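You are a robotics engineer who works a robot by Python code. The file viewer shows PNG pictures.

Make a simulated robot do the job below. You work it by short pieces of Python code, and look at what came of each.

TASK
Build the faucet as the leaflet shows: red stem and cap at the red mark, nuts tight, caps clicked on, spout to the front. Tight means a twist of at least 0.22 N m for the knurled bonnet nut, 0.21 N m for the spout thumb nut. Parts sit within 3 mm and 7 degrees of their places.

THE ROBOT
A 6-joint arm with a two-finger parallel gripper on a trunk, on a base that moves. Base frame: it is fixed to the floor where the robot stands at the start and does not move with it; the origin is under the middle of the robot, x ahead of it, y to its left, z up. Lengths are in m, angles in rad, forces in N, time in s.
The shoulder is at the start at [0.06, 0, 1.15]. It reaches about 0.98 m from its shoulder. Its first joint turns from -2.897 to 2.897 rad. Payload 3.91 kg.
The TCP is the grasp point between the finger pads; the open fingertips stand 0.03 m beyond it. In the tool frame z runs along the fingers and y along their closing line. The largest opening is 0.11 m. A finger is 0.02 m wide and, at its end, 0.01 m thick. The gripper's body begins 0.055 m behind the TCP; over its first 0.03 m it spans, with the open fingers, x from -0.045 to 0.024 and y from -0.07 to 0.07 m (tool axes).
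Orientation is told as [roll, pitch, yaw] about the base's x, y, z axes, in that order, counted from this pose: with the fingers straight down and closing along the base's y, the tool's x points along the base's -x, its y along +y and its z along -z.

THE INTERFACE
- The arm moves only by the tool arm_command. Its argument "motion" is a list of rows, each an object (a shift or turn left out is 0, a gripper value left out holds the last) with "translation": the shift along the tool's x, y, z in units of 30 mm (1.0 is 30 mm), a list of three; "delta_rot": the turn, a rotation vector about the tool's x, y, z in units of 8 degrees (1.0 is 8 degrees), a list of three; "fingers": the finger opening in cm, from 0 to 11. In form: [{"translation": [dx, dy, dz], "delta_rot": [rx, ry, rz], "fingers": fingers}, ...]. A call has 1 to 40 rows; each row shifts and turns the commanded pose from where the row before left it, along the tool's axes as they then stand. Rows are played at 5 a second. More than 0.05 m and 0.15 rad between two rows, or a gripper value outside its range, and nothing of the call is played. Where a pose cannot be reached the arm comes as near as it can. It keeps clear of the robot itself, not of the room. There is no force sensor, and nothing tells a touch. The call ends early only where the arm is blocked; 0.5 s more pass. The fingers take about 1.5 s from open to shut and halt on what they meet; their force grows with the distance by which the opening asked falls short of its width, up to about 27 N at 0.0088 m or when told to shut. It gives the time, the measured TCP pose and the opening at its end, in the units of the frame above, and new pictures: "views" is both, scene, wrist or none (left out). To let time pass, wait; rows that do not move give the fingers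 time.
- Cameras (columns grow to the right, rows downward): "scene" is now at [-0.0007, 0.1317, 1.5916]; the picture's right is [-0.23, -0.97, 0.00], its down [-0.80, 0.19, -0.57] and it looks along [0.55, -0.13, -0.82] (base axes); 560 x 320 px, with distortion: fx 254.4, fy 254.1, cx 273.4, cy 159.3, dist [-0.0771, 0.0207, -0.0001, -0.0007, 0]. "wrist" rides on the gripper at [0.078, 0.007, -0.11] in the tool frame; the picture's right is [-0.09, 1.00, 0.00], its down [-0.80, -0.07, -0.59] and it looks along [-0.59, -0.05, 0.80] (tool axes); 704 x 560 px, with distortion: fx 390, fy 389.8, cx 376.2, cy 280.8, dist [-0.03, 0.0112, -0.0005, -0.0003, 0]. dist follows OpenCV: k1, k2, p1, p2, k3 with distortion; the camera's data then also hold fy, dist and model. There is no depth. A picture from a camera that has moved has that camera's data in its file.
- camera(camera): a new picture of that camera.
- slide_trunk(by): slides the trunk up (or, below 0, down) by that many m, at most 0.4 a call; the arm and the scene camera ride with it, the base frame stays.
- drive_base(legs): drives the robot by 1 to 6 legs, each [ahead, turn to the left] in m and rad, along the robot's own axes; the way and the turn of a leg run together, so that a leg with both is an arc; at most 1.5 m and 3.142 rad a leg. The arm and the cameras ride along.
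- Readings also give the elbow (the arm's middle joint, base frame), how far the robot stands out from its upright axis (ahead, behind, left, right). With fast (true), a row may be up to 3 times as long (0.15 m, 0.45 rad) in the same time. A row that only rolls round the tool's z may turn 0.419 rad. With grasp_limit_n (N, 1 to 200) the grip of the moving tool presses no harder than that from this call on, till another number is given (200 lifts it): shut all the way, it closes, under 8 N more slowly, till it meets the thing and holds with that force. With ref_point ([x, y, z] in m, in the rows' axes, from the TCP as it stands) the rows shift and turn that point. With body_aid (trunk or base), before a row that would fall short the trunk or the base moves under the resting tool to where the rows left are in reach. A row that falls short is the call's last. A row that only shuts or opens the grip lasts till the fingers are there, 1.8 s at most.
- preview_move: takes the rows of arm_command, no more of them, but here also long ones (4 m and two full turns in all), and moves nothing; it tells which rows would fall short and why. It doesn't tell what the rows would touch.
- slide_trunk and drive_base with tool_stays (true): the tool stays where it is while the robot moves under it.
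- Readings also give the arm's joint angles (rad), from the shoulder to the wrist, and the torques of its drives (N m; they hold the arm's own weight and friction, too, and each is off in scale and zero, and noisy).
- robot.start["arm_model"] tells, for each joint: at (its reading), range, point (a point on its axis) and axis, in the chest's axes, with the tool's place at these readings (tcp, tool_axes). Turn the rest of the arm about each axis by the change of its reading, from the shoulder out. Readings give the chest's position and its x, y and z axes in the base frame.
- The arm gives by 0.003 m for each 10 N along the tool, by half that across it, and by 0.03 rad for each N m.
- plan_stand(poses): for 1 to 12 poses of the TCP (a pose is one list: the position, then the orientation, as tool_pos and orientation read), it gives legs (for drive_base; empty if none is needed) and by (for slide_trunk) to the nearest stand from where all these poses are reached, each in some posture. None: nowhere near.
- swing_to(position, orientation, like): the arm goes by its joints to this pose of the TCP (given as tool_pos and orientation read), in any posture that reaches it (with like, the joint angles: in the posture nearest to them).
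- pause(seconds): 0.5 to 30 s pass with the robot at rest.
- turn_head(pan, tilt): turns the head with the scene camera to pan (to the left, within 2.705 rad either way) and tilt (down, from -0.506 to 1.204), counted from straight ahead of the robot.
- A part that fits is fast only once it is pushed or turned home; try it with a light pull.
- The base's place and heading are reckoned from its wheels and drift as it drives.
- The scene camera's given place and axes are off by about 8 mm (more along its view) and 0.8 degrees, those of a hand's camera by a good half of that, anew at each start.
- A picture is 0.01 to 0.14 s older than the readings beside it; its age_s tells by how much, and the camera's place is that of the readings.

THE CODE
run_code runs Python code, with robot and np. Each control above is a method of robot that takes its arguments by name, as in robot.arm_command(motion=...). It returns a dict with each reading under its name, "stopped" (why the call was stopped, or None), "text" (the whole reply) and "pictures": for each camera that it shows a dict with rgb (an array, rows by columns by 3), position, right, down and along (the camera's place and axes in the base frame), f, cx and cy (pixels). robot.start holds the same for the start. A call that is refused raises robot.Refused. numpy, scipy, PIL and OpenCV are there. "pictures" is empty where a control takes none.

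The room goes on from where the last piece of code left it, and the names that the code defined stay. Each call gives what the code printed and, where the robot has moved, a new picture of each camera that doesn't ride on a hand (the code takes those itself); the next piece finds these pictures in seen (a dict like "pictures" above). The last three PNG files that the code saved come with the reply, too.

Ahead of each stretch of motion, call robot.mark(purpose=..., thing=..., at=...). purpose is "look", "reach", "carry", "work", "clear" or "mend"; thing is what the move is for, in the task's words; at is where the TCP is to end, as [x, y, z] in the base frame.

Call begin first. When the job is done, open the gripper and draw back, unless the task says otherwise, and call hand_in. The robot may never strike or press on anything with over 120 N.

Request:
begin()

```text
The code runs in /workdir/runs/start0.
clock: 0.0
tool_pos: [0.4273, -0.1946, 1.1558]
orientation: [0.0, 0.001, 0.001]
gripper_width: 0.1102
joint angles: [0.489, 0.133, 0.0, 2.042, 0.0, 0.965, -0.489]
joint torques: [0.4, -11.45, 0.74, -8.25, -0.19, -0.03, 0.09]
elbow: [0.1411, -0.0455, 1.5412]
trunk travel left (down, up): [-0.575, 0.035]
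robot x, y, heading: [-0.0018, 0.0027, -0.005]
stands out: [0.485, 0.26, 0.263, 0.265]
chest position: [-0.0005, 0.0005, 1.1502]
chest axes: [[1.0, 0.0, -0.0001], [0.0, 1.0, 0.0], [0.0001, 0.0, 1.0]]
head pan, tilt: [-0.237, 0.963]
at 0 s; pictures: scene
```

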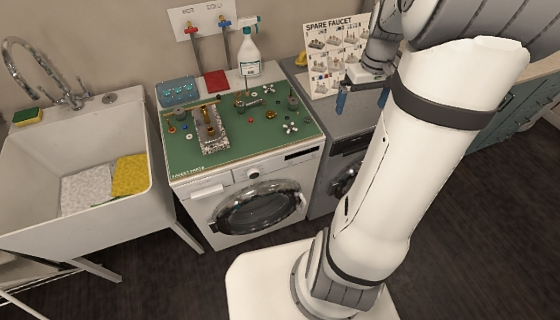

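```python
import os, json
from PIL import Image
print(os.getcwd(), os.listdir('.'))
for k,v in robot.start.items():
    if k!='pictures': print(k, ':', v)
print(robot.start['pictures'].keys())
p=robot.start['pictures']['scene']
print({k:v for k,v in p.items() if k!='rgb'})
r=robot.camera(camera='wrist')
w=r['pictures']['wrist']
print({k:v for k,v in w.items() if k!='rgb'})
Image.fromarray(w['rgb']).save('w0.png')
Image.fromarray(p['rgb']).crop((140,0,420,200)).resize((1400,1000),Image.BICUBIC).save('s0.png')
print([m for m in dir(robot) if not m.startswith('_')])
```

```text
/workdir/runs/start0 ['now.json', '.link', '.new', '.mark', '.shown', 'printed.txt', 'pics']
stopped : None
text : clock: 0.0
tool_pos: [0.4273, -0.1946, 1.1558]
orientation: [0.0, 0.001, 0.001]
gripper_width: 0.1102
joint angles: [0.489, 0.133, 0.0, 2.042, 0.0, 0.965, -0.489]
joint torques: [0.4, -11.45, 0.74, -8.25, -0.19, -0.03, 0.09]
elbow: [0.1411, -0.0455, 1.5412]
trunk travel left (down, up): [-0.575, 0.035]
robot x, y, heading: [-0.0018, 0.0027, -0.005]
stands out: [0.485, 0.26, 0.263, 0.265]
chest position: [-0.0005, 0.0005, 1.1502]
chest axes: [[1.0, 0.0, -0.0001], [0.0, 1.0, 0.0], [0.0001, 0.0, 1.0]]
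head pan, tilt: [-0.237, 0.963]
clock : 0.0
tool_pos : [0.4273, -0.1946, 1.1558]
orientation : [0.0, 0.001, 0.001]
gripper_width : 0.1102
joint angles : [0.489, 0.133, 0.0, 2.042, 0.0, 0.965, -0.489]
joint torques : [0.4, -11.45, 0.74, -8.25, -0.19, -0.03, 0.09]
elbow : [0.1411, -0.0455, 1.5412]
trunk travel left (down, up) : [-0.575, 0.035]
robot x, y, heading : [-0.0018, 0.0027, -0.005]
stands out : [0.485, 0.26, 0.263, 0.265]
chest position : [-0.0005, 0.0005, 1.1502]
chest axes : [[1.0, 0.0, -0.0001], [0.0, 1.0, 0.0], [0.0001, 0.0, 1.0]]
head pan, tilt : [-0.237, 0.963]
arm_model : {'at': [0.48834, 0.13317, 0.0, 2.04291, -0.00035, 0.96569, -0.48852], 'range': [[-2.86234, 2.86234], [-1.46608, 2.05949], [0.0, 0.0], [0.03491, 2.56563], [-2.86234, 2.86234], [-2.00713, 2.00713], [-3.00197, 3.00197]], 'point': [[0.0599, 0.0, -0.1598], [0.0599, 0.0, 0.0002], [0.074, -0.0075, 0.1191], [0.1399, -0.0425, 0.3916], [0.2449, -0.0983, 0.3553], [0.4276, -0.1953, 0.2122], [0.4276, -0.1954, 0.1422]], 'axis': [[0.0001, 0.0, -1.0], [0.4692, 0.8831, 0.0], [0.0, 0.0, 0.0], [0.4692, 0.8831, 0.0], [0.7263, -0.3858, -0.5689], [0.469, 0.8832, -0.0003], [-0.0001, -0.0003, -1.0]], 'slides': [False, False, False, False, False, False, False], 'tcp': [0.4276, -0.1954, 0.0072], 'tool_axes': [[-1.0, -0.0004, 0.0001], [-0.0004, 1.0, -0.0003], [-0.0001, -0.0003, -1.0]]}
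dict_keys(['scene', 'wrist'])
{'position': array([-7.0000e-04,  1.3170e-01,  1.5916e+00]), 'right': array([-0.2343, -0.9722,  0.    ]), 'down': array([-0.7986,  0.1925, -0.5702]), 'along': array([ 0.5544, -0.1336, -0.8215]), 'f': 254.4, 'cx': 273.4, 'cy': 159.3, 'fy': 254.1, 'dist': array([-0.0771,  0.0207, -0.0001, -0.0007,  0.    ]), 'model': 'radial', 'age_s': 0.024}
{'position': array([ 0.3501, -0.1891,  1.2673]), 'right': array([ 8.740e-02,  9.962e-01, -2.000e-04]), 'down': array([ 0.8014, -0.0703,  0.594 ]), 'along': array([ 0.5917, -0.0521, -0.8045]), 'f': 390.0, 'cx': 376.2, 'cy': 280.8, 'fy': 389.8, 'dist': array([-0.03  ,  0.0112, -0.0005, -0.0003,  0.    ]), 'model': 'radial', 'age_s': 0.039}
['Refused', 'start']
at 0 s; pictures: w0.png, s0.png
```

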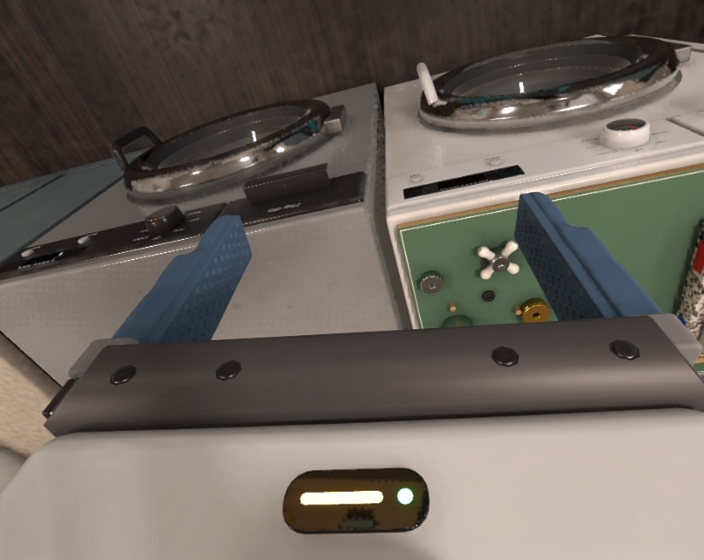

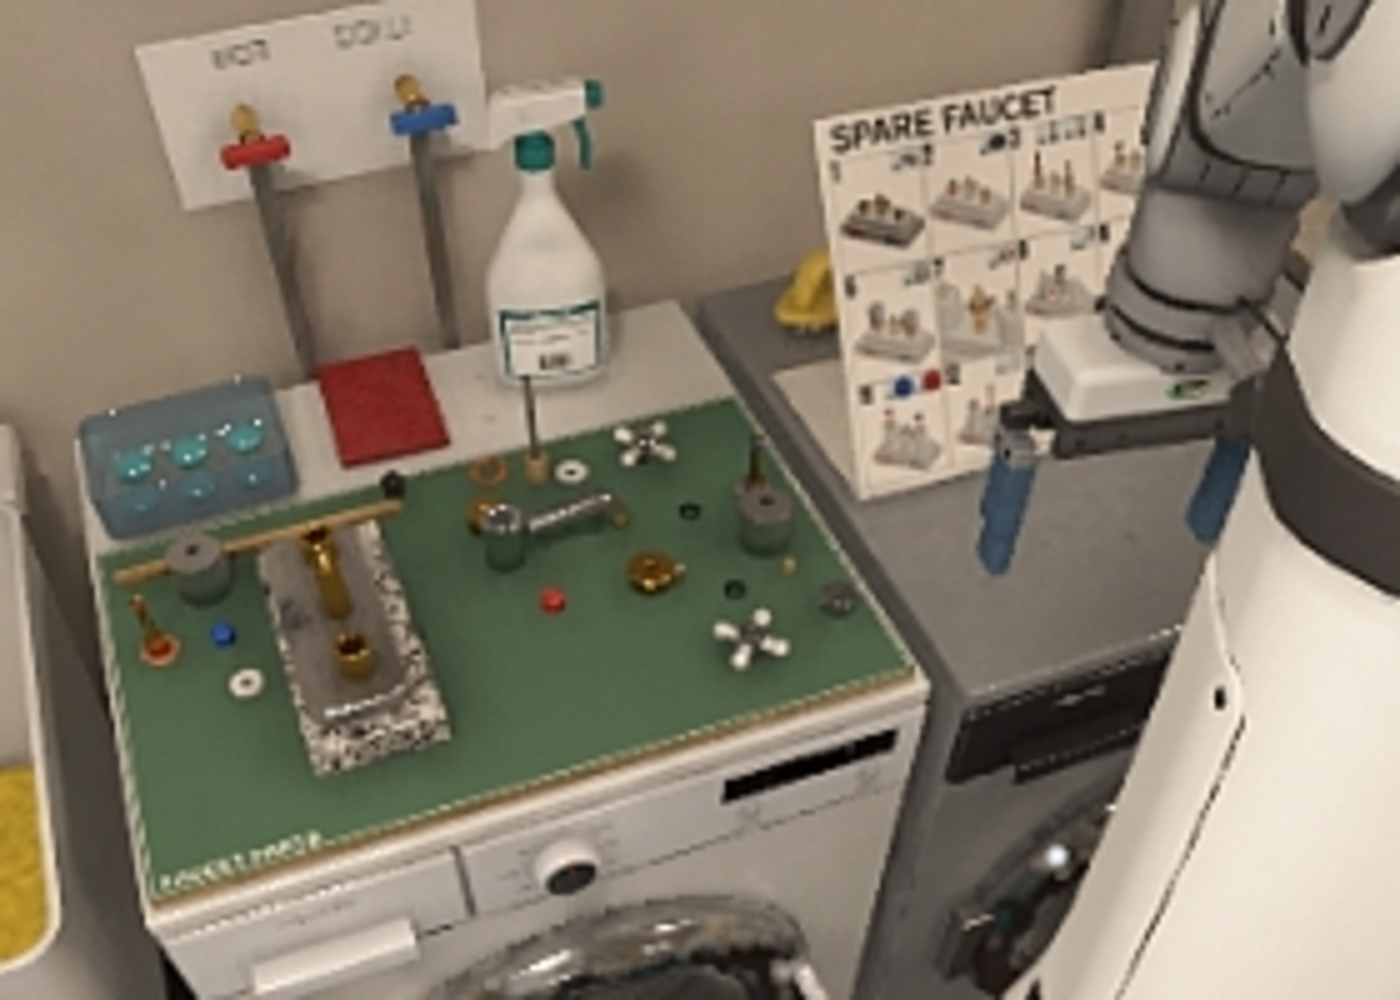

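```python
import cv2
from scipy.spatial.transform import Rotation as Rot
np.set_printoptions(precision=4,suppress=True)
def Kof(p): return np.array([[p['f'],0,p['cx']],[0,p.get('fy',p['f']),p['cy']],[0,0,1.]])
def Rc(p):
    M=np.array([p['right'],p['down'],p['along']]).T
    u,s,vt=np.linalg.svd(M); return u@vt
def ray(p,uv):
    n=cv2.undistortPoints(np.array([[uv]],float),Kof(p),np.array(p['dist']))[0,0]
    d=Rc(p)@np.array([n[0],n[1],1]); return np.array(p['position']),d/np.linalg.norm(d)
def onz(p,uv,z):
    o,d=ray(p,uv); return o+d*(z-o[2])/d[2]
def proj(p,P):
    P=np.atleast_2d(np.array(P,float)); Q=(P-p['position'])@Rc(p)
    uv=cv2.projectPoints(Q,np.zeros(3),np.zeros(3),Kof(p),np.array(p['dist']))[0][:,0]
    return uv if len(uv)>1 else uv[0]
def tri(obs):
    A=np.zeros((3,3));b=np.zeros(3);rs=[ray(p,uv) for p,uv in obs]
    for o,d in rs:
        M=np.eye(3)-np.outer(d,d);A+=M;b+=M@o
    X=np.linalg.solve(A,b)
    return X,[round(float(np.linalg.norm(np.cross(X-o,d))),4) for o,d in rs]
S0=p;W0=w
def s(u,v): return (140+(u+.5)/5-.5,(v+.5)/5-.5)
print(tri([(S0,s(752,635)),(W0,(498,262))]))
print(tri([(S0,s(735,589)),(W0,(488,296))]))
print(tri([(S0,s(918,665)),(W0,(399,229))]))
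print(tri([(S0,s(650,567)),(W0,(536,312))]))
for n,uv in dict(matFL=(152,900),matFR=(918,665),matBR=(733,398),matBL=(100,555),leafBL=(862,499),leafB2=(980,475),blockFL=(318,775),blockFR=(450,742)).items():
    print(n,onz(S0,s(*uv),0.86))
o,d=ray(S0,s(815,120));print(o,d,[o+d*t for t in (.85,.9,.95,1.0)])
o,d=ray(S0,s(1160,62));print(o,d,[o+d*t for t in (.85,.9,.95,1.0)])
print(open('now.json').read()[:1500]); print(os.listdir('pics'))
```

```text
(array([ 0.6017, -0.0742,  0.8974]), [0.0051, 0.0051])
(array([ 0.6593, -0.078 ,  0.8869]), [0.005, 0.005])
(array([ 0.5525, -0.185 ,  0.8903]), [0.0064, 0.0064])
(array([ 0.6846, -0.0178,  0.8973]), [0.003, 0.003])
matFL [0.4936 0.3694 0.86  ]
matFR [ 0.5687 -0.1998  0.86  ]
matBR [ 0.909  -0.1472  0.86  ]
matBL [0.8404 0.4109 0.86  ]
leafBL [ 0.7541 -0.2177  0.86  ]
leafB2 [ 0.7601 -0.3271  0.86  ]
blockFL [0.5715 0.2512 0.86  ]
blockFR [0.5786 0.1552 0.86  ]
[-0.0007  0.1317  1.5916] [ 0.8407 -0.3082 -0.4453] [array([ 0.7139, -0.1303,  1.2131]), array([ 0.7559, -0.1457,  1.1908]), array([ 0.7979, -0.1611,  1.1685]), array([ 0.84  , -0.1765,  1.1463])]
[-0.0007  0.1317  1.5916] [ 0.7624 -0.5177 -0.3884] [array([ 0.6473, -0.3083,  1.2615]), array([ 0.6854, -0.3342,  1.2421]), array([ 0.7235, -0.3601,  1.2227]), array([ 0.7617, -0.386 ,  1.2032])]
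{"scene": "pics/001_scene"}
['001_scene.png', '000_scene.png', '000_wrist.json', '000_scene.json', '000_wrist.png', '002_wrist.png', '002_wrist.json', '001_scene.json']
at 0 s; pictures: none, as the robot has not moved
```

```python
R0=np.diag([-1.,1,-1])
def Rrpy(o): return Rot.from_euler('xyz',o).as_matrix()@R0
def rpy(R): return Rot.from_matrix(R@R0).as_euler('xyz')
def Ryaw(yaw,pitch=0,roll=0): return Rrpy(np.radians([roll,pitch,yaw]))
class St: pass
st=St(); st.p=np.array(robot.start['tool_pos']); st.R=Rrpy(robot.start['orientation']); st.last=robot.start; st.g=11.0
LOG=[]
def mkrows(poses,p=None,R=None):
    p=st.p.copy() if p is None else p; R=st.R.copy() if R is None else R; rows=[]
    for q,Q,g in poses:
        row={'translation':[float(x) for x in R.T@(q-p)/0.03],'delta_rot':[float(x) for x in Rot.from_matrix(R.T@Q).as_rotvec()/np.radians(8)]}
        if g is not None: row['fingers']=float(g)
        rows.append(row); p,R=q,Q
    return rows
def seg(p0,R0_,p1,R1,g=None,v=0.04,w=0.13,n=None):
    p0=np.array(p0,float);p1=np.array(p1,float)
    rv=Rot.from_matrix(R0_.T@R1).as_rotvec()
    if n is None: n=int(max(1,np.ceil(max(np.linalg.norm(p1-p0)/v,np.linalg.norm(rv)/w)-1e-6)))
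    return [(p0+(p1-p0)*i/n,R0_@Rot.from_rotvec(rv*i/n).as_matrix(),g) for i in range(1,n+1)]
def show(r):
    print('t',r['clock'],'pos',r['tool_pos'],'rpy',np.degrees(r['orientation']).round(2),'w',r['gripper_width'],'stop',r['stopped'],'err mm',((np.array(r['tool_pos'])-st.p)*1e3).round(1))
def play(poses,views='none',quiet=False,**kw):
    r=None
    for i in range(0,len(poses),40):
        ch=poses[i:i+40]
        r=robot.arm_command(motion=mkrows(ch),views=views if i+40>=len(poses) else 'none',**kw)
        st.p,st.R=ch[-1][0].copy(),ch[-1][1].copy(); st.last=r
        for c in ch:
            if c[2] is not None: st.g=c[2]
        LOG.append({k:v for k,v in r.items() if k!='pictures'})
        if r['stopped']:
            print('STOPPED',r['text']); st.p=np.array(r['tool_pos']); st.R=Rrpy(r['orientation']); break
    if not quiet: show(r)
    return r
def go(p,R=None,g=None,v=0.04,w=0.13,views='none',**kw):
    return play(seg(st.p,st.R,p,st.R if R is None else R,g,v,w),views,**kw)
def wrist(): 
    r=robot.camera(camera='wrist'); w=r['pictures']['wrist']; w['tcp']=np.array(st.last['tool_pos']); w['R']=Rrpy(st.last['orientation']); return w
def scene(): return robot.camera(camera='scene')['pictures']['scene']
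def save(p,name,box=None,k=1,rot=False):
    im=Image.fromarray(p['rgb'] if isinstance(p,dict) else p)
    if box: im=im.crop(box)
    if k!=1: im=im.resize((int(im.width*k),int(im.height*k)),Image.LANCZOS)
    if rot: im=im.rotate(180)
    im.save(name)
tp=np.array([0.55,-0.335,1.16]); tR=Ryaw(0,-48)
print(robot.preview_move(motion=mkrows(seg(st.p,st.R,tp,tR)))['text'])
robot.mark(purpose='look',thing='leaflet',at=tp.tolist())
r=go(tp,tR)
L1=wrist(); save(L1,'l1.png',k=2,rot=True)
print(r['text'])
```

```text
every row is in reach
t 2.0 pos [0.55, -0.3351, 1.1619] rpy [  0.11 -47.84   0.  ] w 0.1102 stop None err mm [ 0.  -0.1  1.9]
clock: 2.0
tool_pos: [0.55, -0.3351, 1.1619]
orientation: [0.002, -0.835, 0.0]
gripper_width: 0.1102
joint angles: [0.784, 0.349, 0.0, 1.936, 1.269, 0.581, -1.805]
joint torques: [0.09, -16.38, 0.75, -8.23, 0.38, 0.06, 0.04]
elbow: [0.1823, -0.1228, 1.5153]
joints allow a turn about the tool's z of: [4.712, -1.222]
trunk travel left (down, up): [-0.575, 0.035]
robot x, y, heading: [-0.0018, 0.0027, -0.005]
stands out: [0.579, 0.26, 0.263, 0.406]
chest position: [-0.0007, 0.0007, 1.1503]
chest axes: [[1.0, 0.0001, 0.0001], [-0.0001, 1.0, -0.0003], [-0.0001, 0.0003, 1.0]]
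head pan, tilt: [-0.236, 0.963]
at 2 s; pictures: scene, l1.png
```

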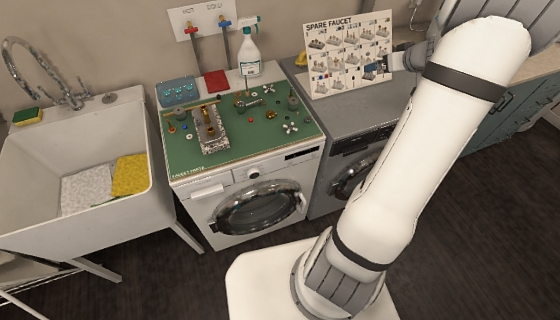

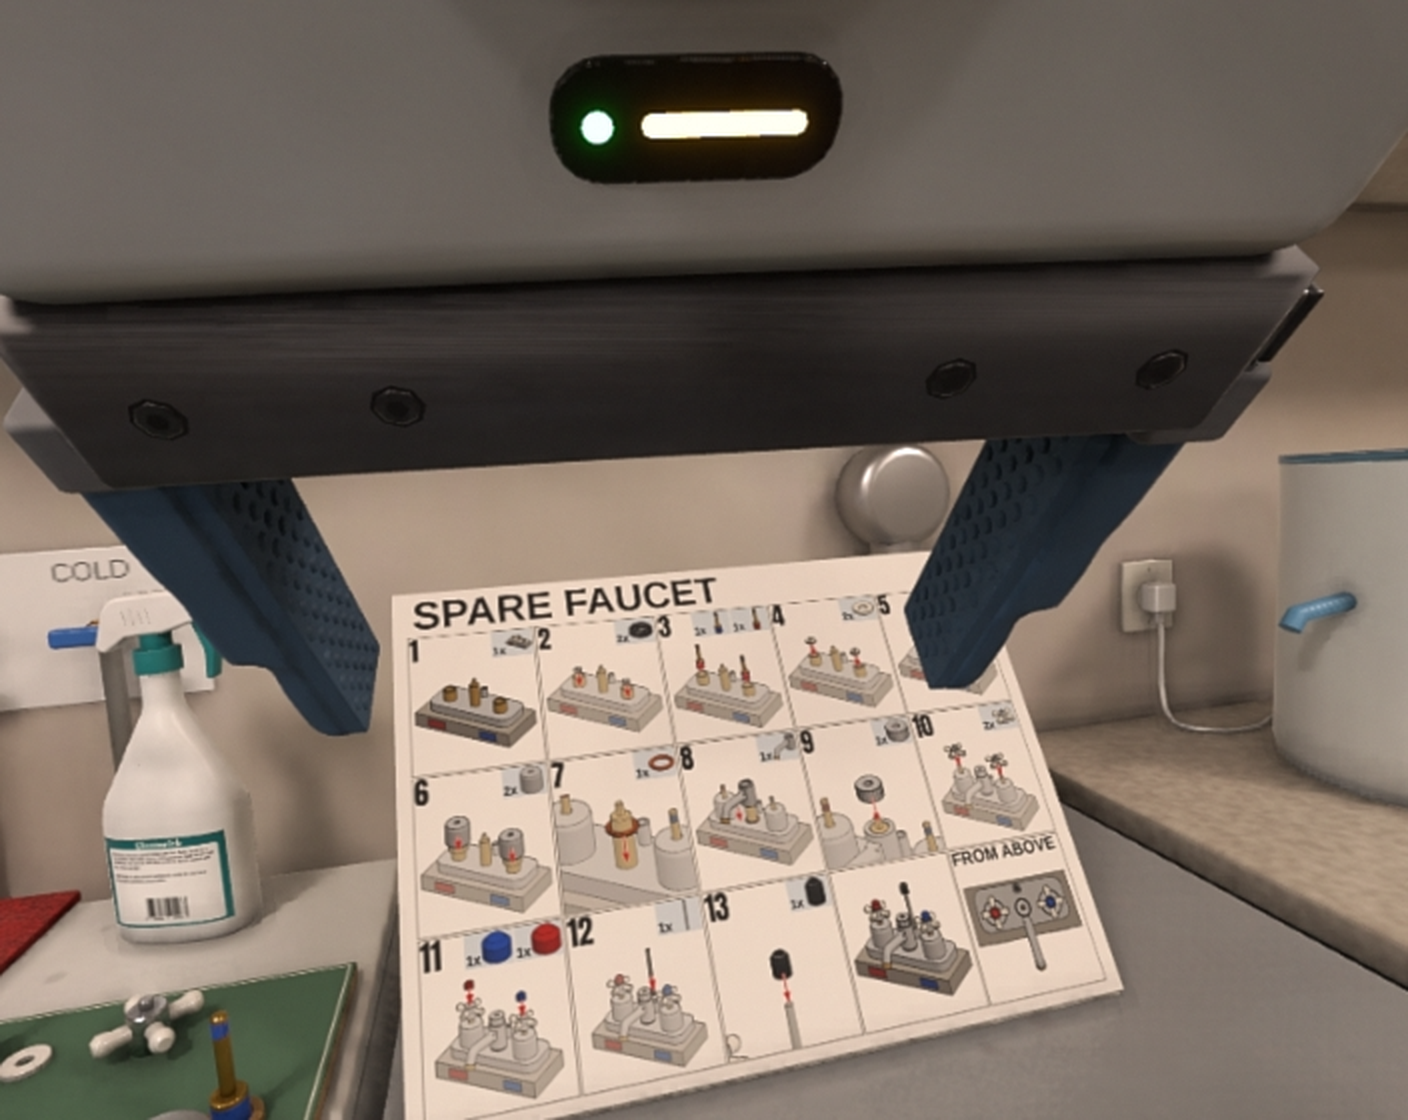

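```python
def wavg(n=4):
    ws=[wrist() for _ in range(n)]
    w=ws[-1]; w['rgb']=np.mean([x['rgb'].astype(float) for x in ws],0).round().astype(np.uint8); return w
L1=wavg(4)
im=Image.fromarray(L1['rgb']).rotate(180)
im.crop((195,280,400,470)).resize((1435,1330),Image.LANCZOS).save('a.png')
im.crop((360,280,565,470)).resize((1435,1330),Image.LANCZOS).save('b.png')
im.crop((195,410,565,560)).resize((1665,675),Image.LANCZOS).save('c.png')
```

```text
at 2 s; pictures: a.png, b.png, c.png
```

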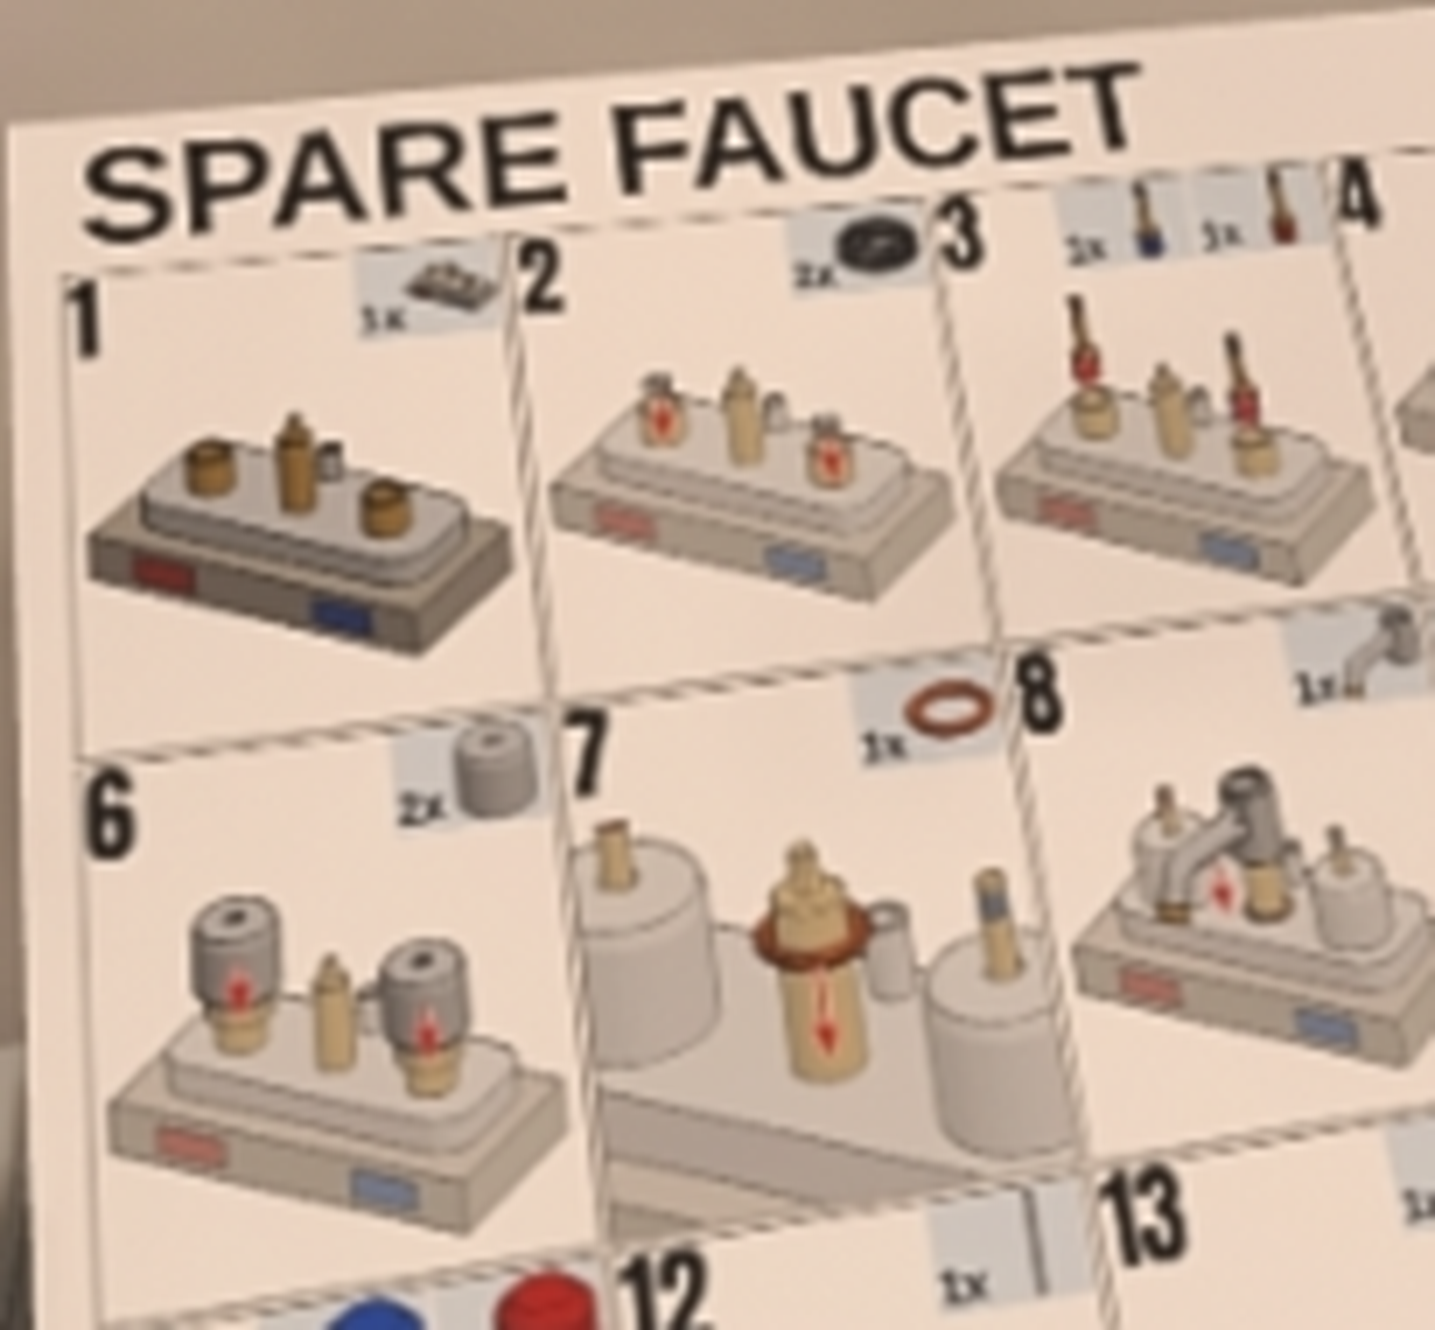

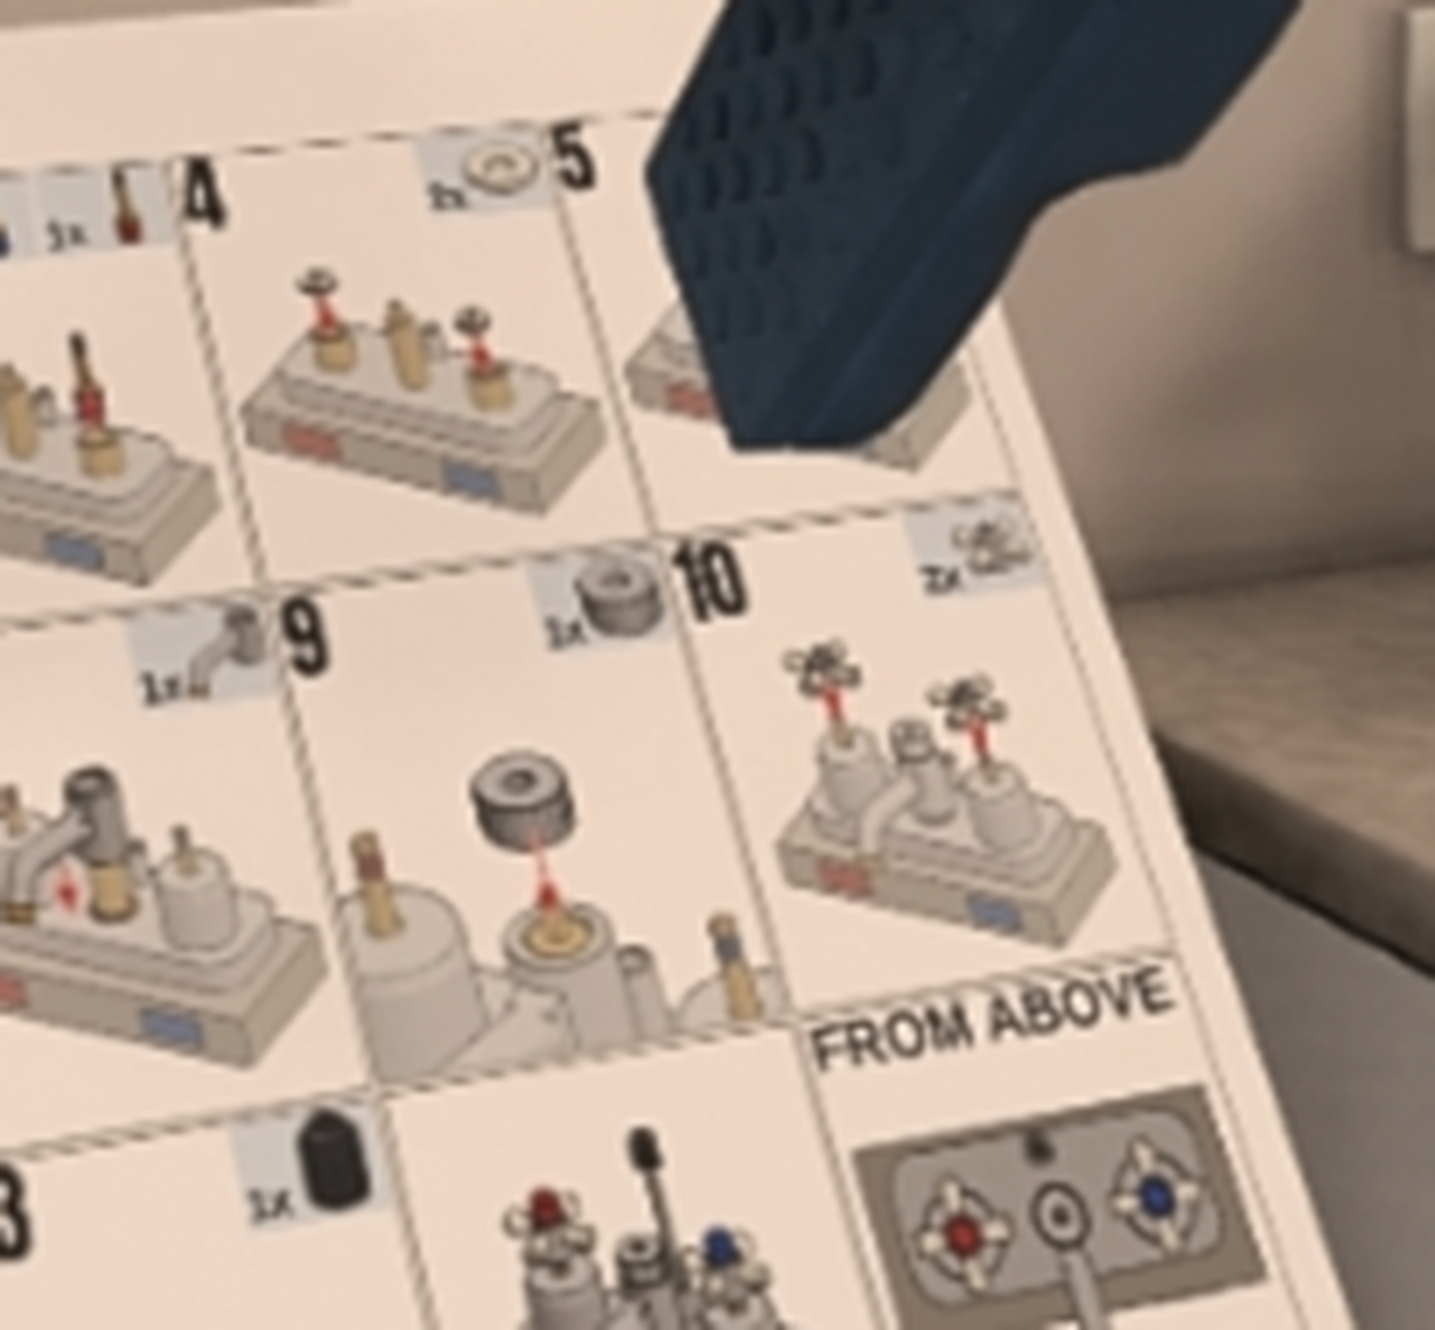

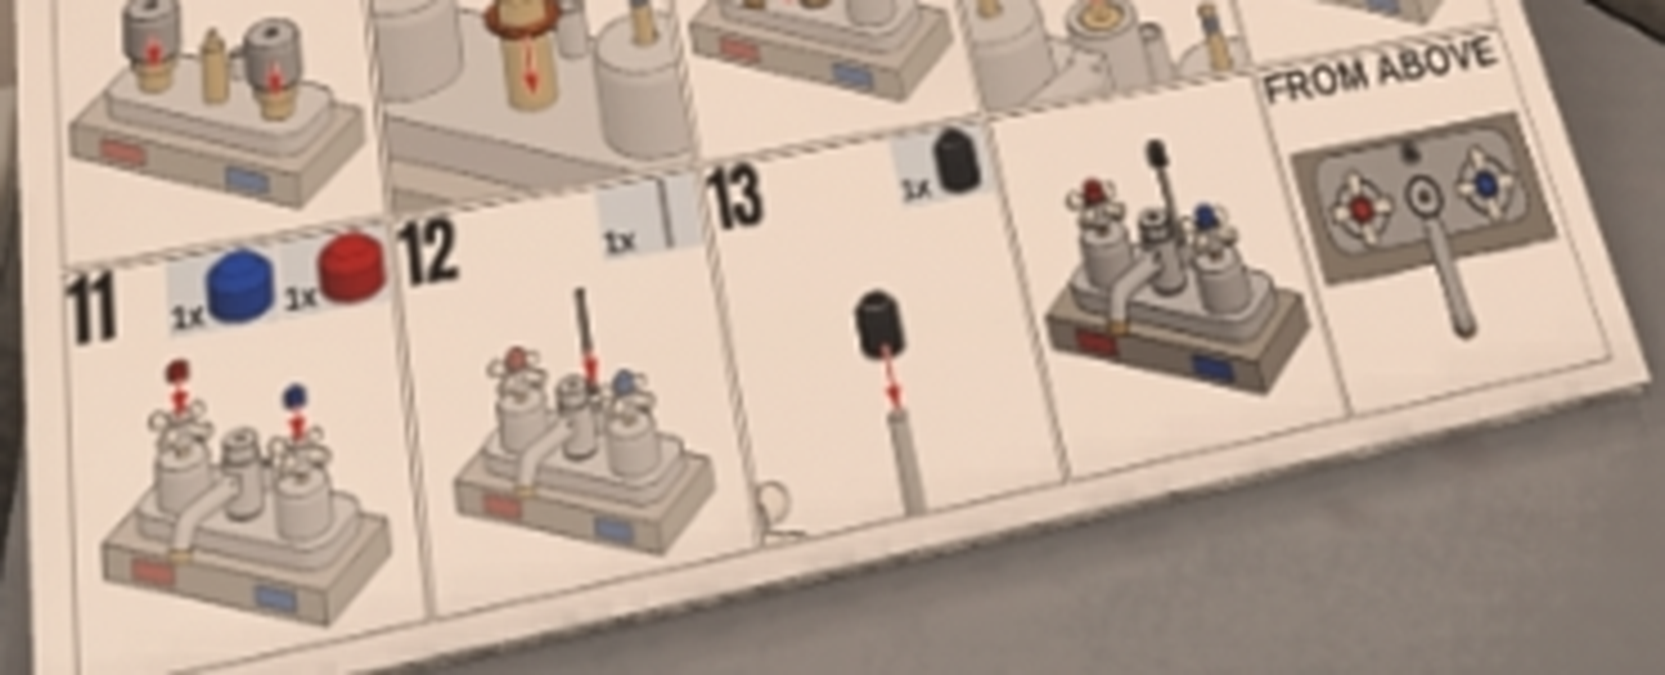

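```python
S1=scene()
save(S1,'a.png',box=(280,0,420,120),k=8)
def l(u,v): return (703-((u+.5)/2-.5),559-((v+.5)/2-.5))
for n,a,b in [('TL',(303.5,23.5),l(392,596)),('BR',(392,79.5),l(1123,990))]:
    print(n,tri([(S1,a),(L1,b)]))
for z in (0.1,0.2,0.3): print(z,onz(S1,(240,255),z),onz(S1,(310,238),z),onz(S1,(225,275),z))
print('washer foot',onz(S1,(215,251),0.0),onz(S1,(305,219),0.0))
ps=[[x,y,0.905,0,0,0] for x,y in [(0.85,-0.08),(0.83,0.15),(0.76,0.35),(0.58,-0.15),(0.58,0.3)]]+[[0.75,0.24,1.12,0,0,0]]
print(robot.plan_stand(poses=ps)['text'])
```

```text
TL (array([ 0.8857, -0.196 ,  1.1209]), [0.0012, 0.0012])
BR (array([ 0.6688, -0.5003,  0.9831]), [0.002, 0.002])
0.1 [0.4028 0.2306 0.1   ] [ 0.4032 -0.1885  0.1   ] [0.3144 0.3293 0.1   ]
0.2 [0.3757 0.224  0.2   ] [ 0.3761 -0.167   0.2   ] [0.2932 0.3161 0.2   ]
0.3 [0.3487 0.2174 0.3   ] [ 0.349  -0.1455  0.3   ] [0.2721 0.3028 0.3   ]
washer foot [0.4886 0.3834 0.    ] [ 0.5592 -0.2172  0.    ]
legs: [[0.0, 0.464], [0.1677, 0.0], [0.0, -0.464]]
by: 0.0
at 2 s; pictures: scene, a.png
```

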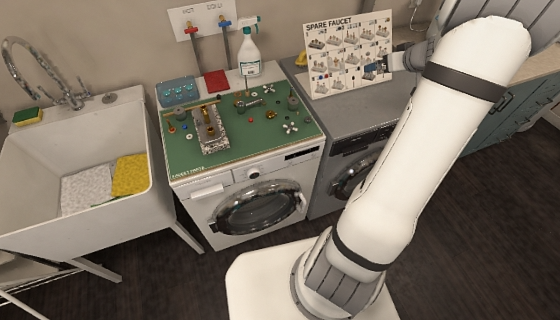

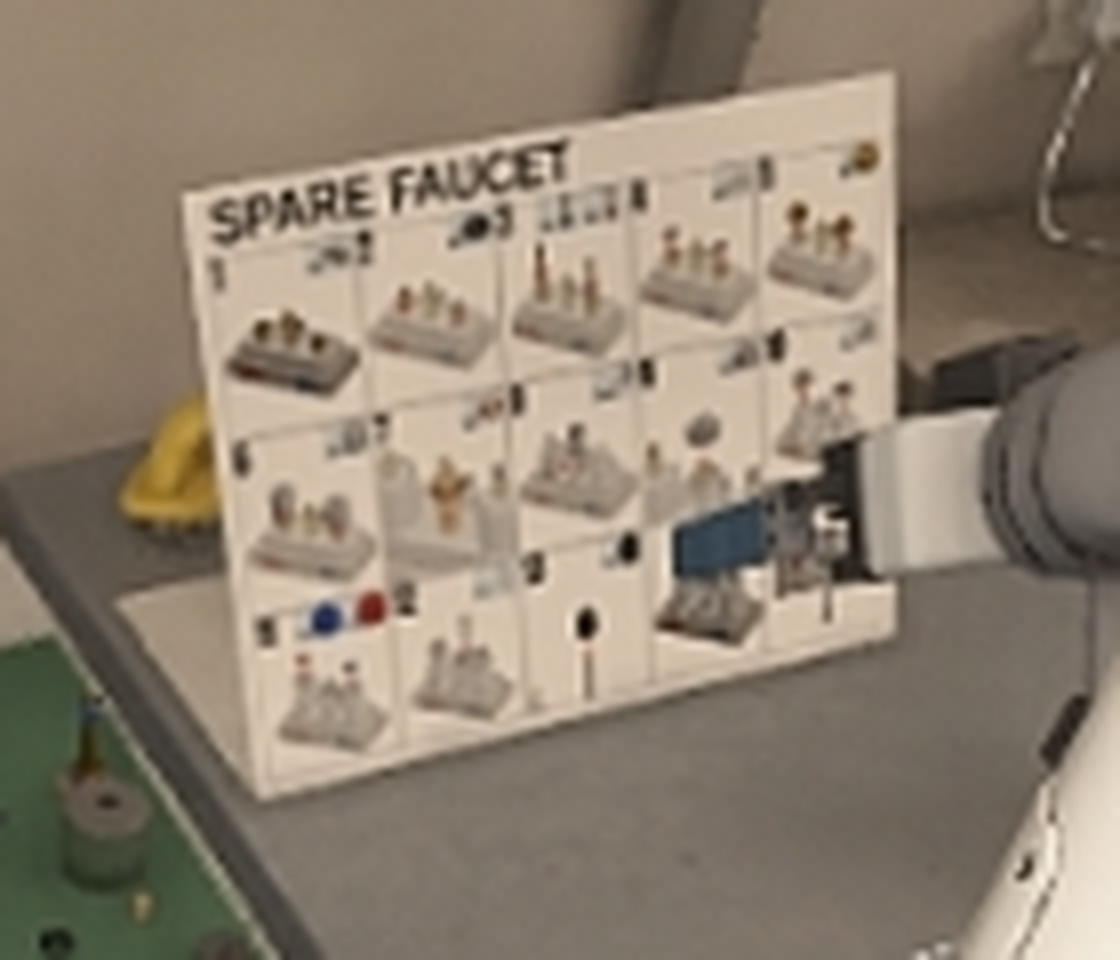

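```python
tp=np.array([0.468,0.03,1.15])
robot.mark(purpose='look',thing='faucet parts on the mat',at=tp.tolist())
r=go(tp,Ryaw(0))
A0=wavg(2); save(A0,'a.png',k=2,rot=True,box=(0,0,704,340))
print(r['text'])
```

```text
t 4.4 pos [0.4677, 0.0294, 1.1499] rpy [-0.34 -0.06 -0.29] w 0.1102 stop None err mm [-0.3 -0.6 -0.1]
clock: 4.4
tool_pos: [0.4677, 0.0294, 1.1499]
orientation: [-0.006, -0.001, -0.005]
gripper_width: 0.1102
joint angles: [-0.073, 0.124, 0.0, 2.072, -0.009, 0.946, 0.082]
joint torques: [0.29, -11.32, 0.7, -8.34, -0.15, 0.03, 0.06]
elbow: [0.1459, 0.0073, 1.5435]
joints allow a turn about the tool's z of: [2.793, -2.967]
trunk travel left (down, up): [-0.575, 0.035]
robot x, y, heading: [-0.0018, 0.0027, -0.005]
stands out: [0.516, 0.26, 0.263, 0.263]
chest position: [-0.0001, 0.0008, 1.1502]
chest axes: [[1.0, 0.0001, -0.0004], [-0.0001, 1.0, -0.0003], [0.0004, 0.0003, 1.0]]
head pan, tilt: [-0.236, 0.963]
at 4 s; pictures: scene, a.png
```

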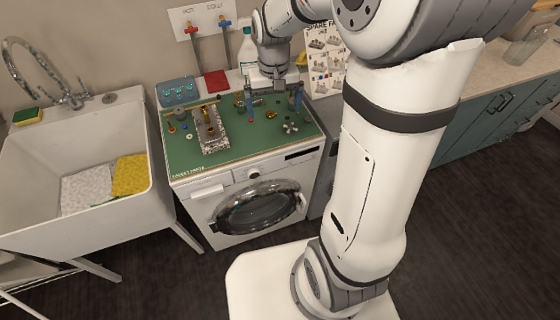

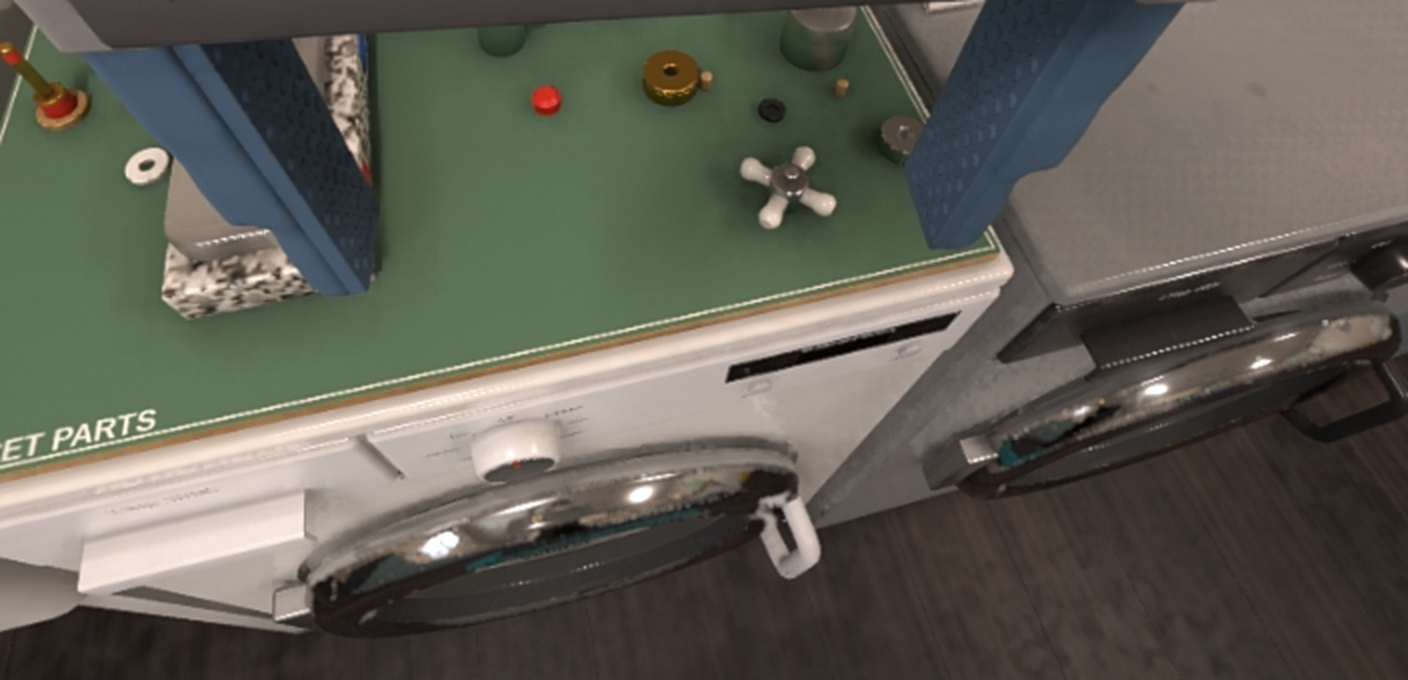

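```python
def a(u,v): return (703-((u+.5)/2-.5),339-((v+.5)/2-.5))
print('handle',tri([(A0,a(795,570)),(W0,(424,68))]))
print('knob',tri([(A0,a(517,465)),(W0,(626,125))]))
print('mat corner',tri([(A0,a(996,250)),(W0,(399,229))]))
print('cross',tri([(A0,a(791,176)),(W0,(500,265))]))
print('seat washer',tri([(A0,a(771,109)),(W0,(488,296))]))
print('nut',tri([(A0,a(672,70)),(W0,(537,316))]))
print('thumb',tri([(A0,a(903,134)),(W0,(432,285))]))
for n,uv in dict(handle2=(645,448),rod=(537,478),ww=(571,471),oring=(490,470),knob=(393,492),stemB=(752,495)).items(): print(n,onz(S0,s(*uv),0.885))
```

```text
handle (array([ 0.4683, -0.108 ,  0.4328]), [0.0011, 0.0011])
knob (array([0.5028, 0.1037, 0.7765]), [0.0005, 0.0005])
mat corner (array([ 0.577 , -0.1818,  0.8572]), [0.0006, 0.0006])
cross (array([ 0.6204, -0.0655,  0.885 ]), [0.0005, 0.0005])
seat washer (array([ 0.686 , -0.0689,  0.8617]), [0.0005, 0.0005])
nut (array([ 0.7093, -0.0067,  0.8807]), [0.0013, 0.0013])
thumb (array([ 0.6532, -0.1445,  0.8712]), [0.0008, 0.0008])
handle2 [ 0.8307 -0.0479  0.885 ]
rod [0.815  0.0471 0.885 ]
ww [0.8168 0.0182 0.885 ]
oring [0.8342 0.0833 0.885 ]
knob [0.8268 0.1649 0.885 ]
stemB [ 0.7534 -0.1197  0.885 ]
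at 4 s; pictures: none, as the robot has not moved
```

```python
robot.mark(purpose='reach',thing='faucet parts on the mat',at=[0.62,0.10,1.15])
r=robot.drive_base(legs=[[0.16,0.135]])
print(r['text'])
st.p=np.array(r['tool_pos']); st.R=Rrpy(r['orientation']); st.last=r
A1=wavg(3); save(A1,'a.png',k=2,rot=True,box=(0,0,704,340))
S2=scene(); save(S2,'b.png',box=(100,40,380,240),k=5)
```

```text
clock: 6.2
tool_pos: [0.6219, 0.0991, 1.1511]
orientation: [-0.001, 0.0, 0.137]
gripper_width: 0.1102
joint angles: [-0.07, 0.126, 0.0, 2.072, 0.0, 0.944, 0.073]
joint torques: [0.63, -11.22, 0.75, -8.01, -0.13, -0.13, 0.07]
elbow: [0.3066, 0.0334, 1.5444]
trunk travel left (down, up): [-0.575, 0.035]
robot x, y, heading: [0.1618, 0.008, 0.135]
stands out: [0.515, 0.26, 0.263, 0.263]
chest position: [0.1618, 0.0075, 1.1502]
chest axes: [[0.9902, 0.1397, 0.0005], [-0.1397, 0.9902, -0.0001], [-0.0005, 0.0, 1.0]]
head pan, tilt: [-0.237, 0.963]
at 6 s; pictures: scene, a.png, b.png
```

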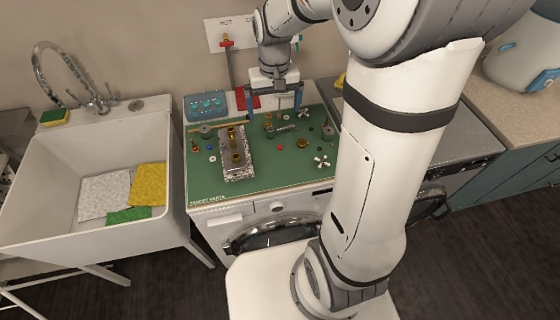

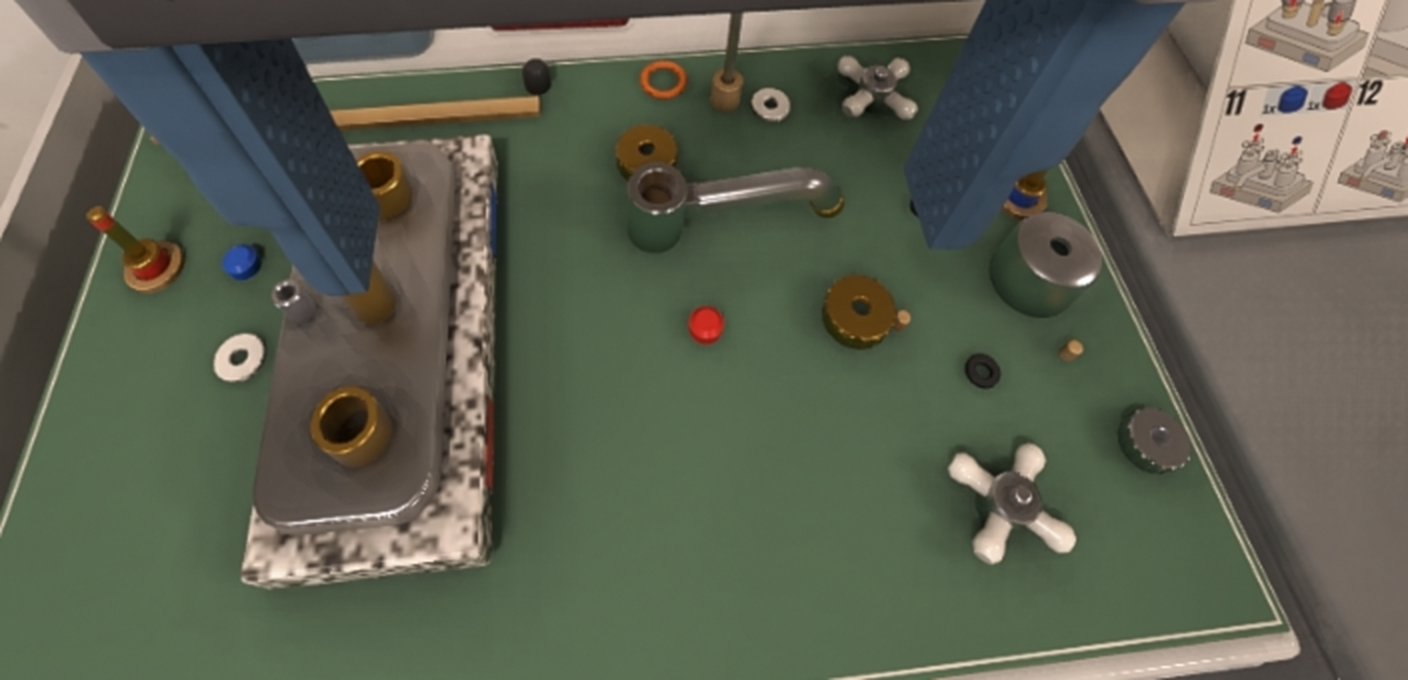

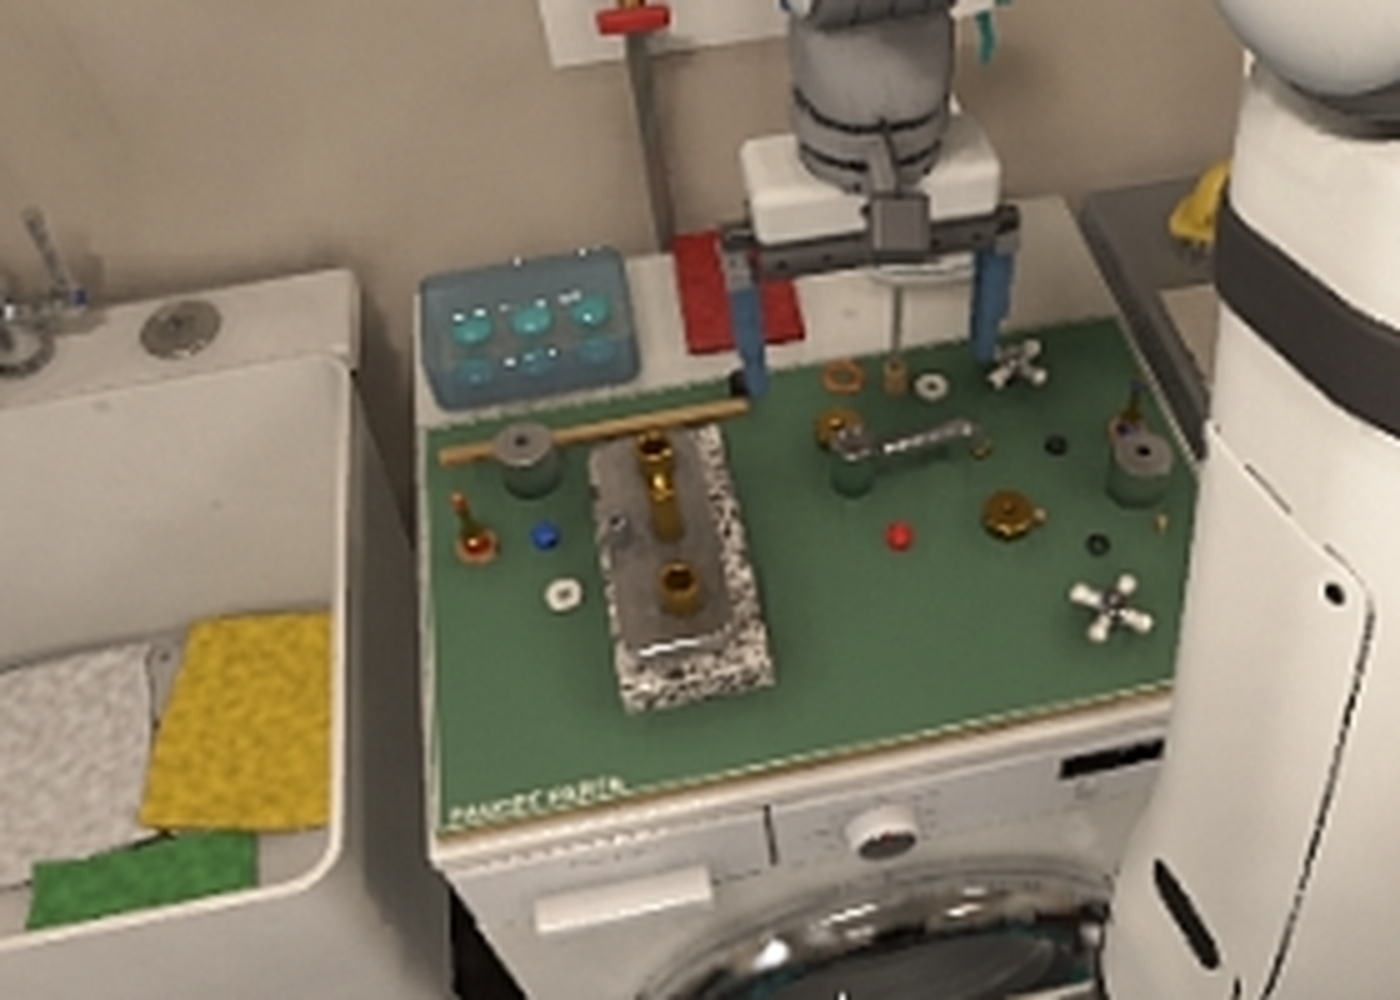

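```python
A1=wavg(6)
im=Image.fromarray(A1['rgb'][:340]).rotate(180)
im.crop((30,50,270,300)).resize((1200,1250),Image.LANCZOS).save('a.png')
im.crop((250,0,560,140)).resize((1550,700),Image.LANCZOS).save('b.png')
im.crop((330,90,610,290)).resize((1400,1000),Image.LANCZOS).save('c.png')
ZM=0.858
for n,uv,h in [('seat1',(982,370),.003),('seat2',(925,207),.003),('ww1',(239,357),.003),('ww2',(771,103),.003),('capR',(706,322),.008),('capB',(242,259),.008),('nut1',(860,305),.018),('nut2',(646,148),.018),('thumb',(1158,437),.015),('oring',(663,79),.003),('knob',(537,76),.01),('cross1',(1018,497),.025),('cross2',(880,78),.025),('stemR base',(152,266),.003),('stemB base',(1025,200),.003),('sleeve1',(1060,246),.04),('spout',(656,187),.045),('valveR',(347,420),.055),('valveB',(377,172),.055),('peg1',(903,318),.01),('peg2',(1073,347),.01),('rodholder',(727,80),.02)]:
    print(n,onz(A1,a(*uv),ZM+h))
```

```text
seat1 [ 0.6853 -0.0678  0.861 ]
seat2 [ 0.7816 -0.0534  0.861 ]
ww1 [0.6735 0.3186 0.861 ]
ww2 [0.8547 0.0342 0.861 ]
capR [0.7029 0.0754 0.866 ]
capB [0.7266 0.3342 0.866 ]
nut1 [ 0.7119 -0.0044  0.876 ]
nut2 [0.8055 0.1124 0.876 ]
thumb [ 0.6519 -0.1414  0.873 ]
oring [0.8714 0.1047 0.861 ]
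knob [0.8642 0.1867 0.868 ]
cross1 [ 0.6205 -0.0636  0.883 ]
cross2 [ 0.8608 -0.0317  0.883 ]
stemR base [0.7219 0.3869 0.861 ]
stemB base [ 0.7891 -0.114   0.861 ]
sleeve1 [ 0.7394 -0.1064  0.898 ]
spout [0.7622 0.1046 0.903 ]
valveR [0.6319 0.2326 0.913 ]
valveB [0.7582 0.252  0.913 ]
peg1 [ 0.709  -0.0285  0.868 ]
peg2 [ 0.6969 -0.1148  0.868 ]
rodholder [0.8586 0.0639 0.878 ]
at 6 s; pictures: a.png, b.png, c.png
```

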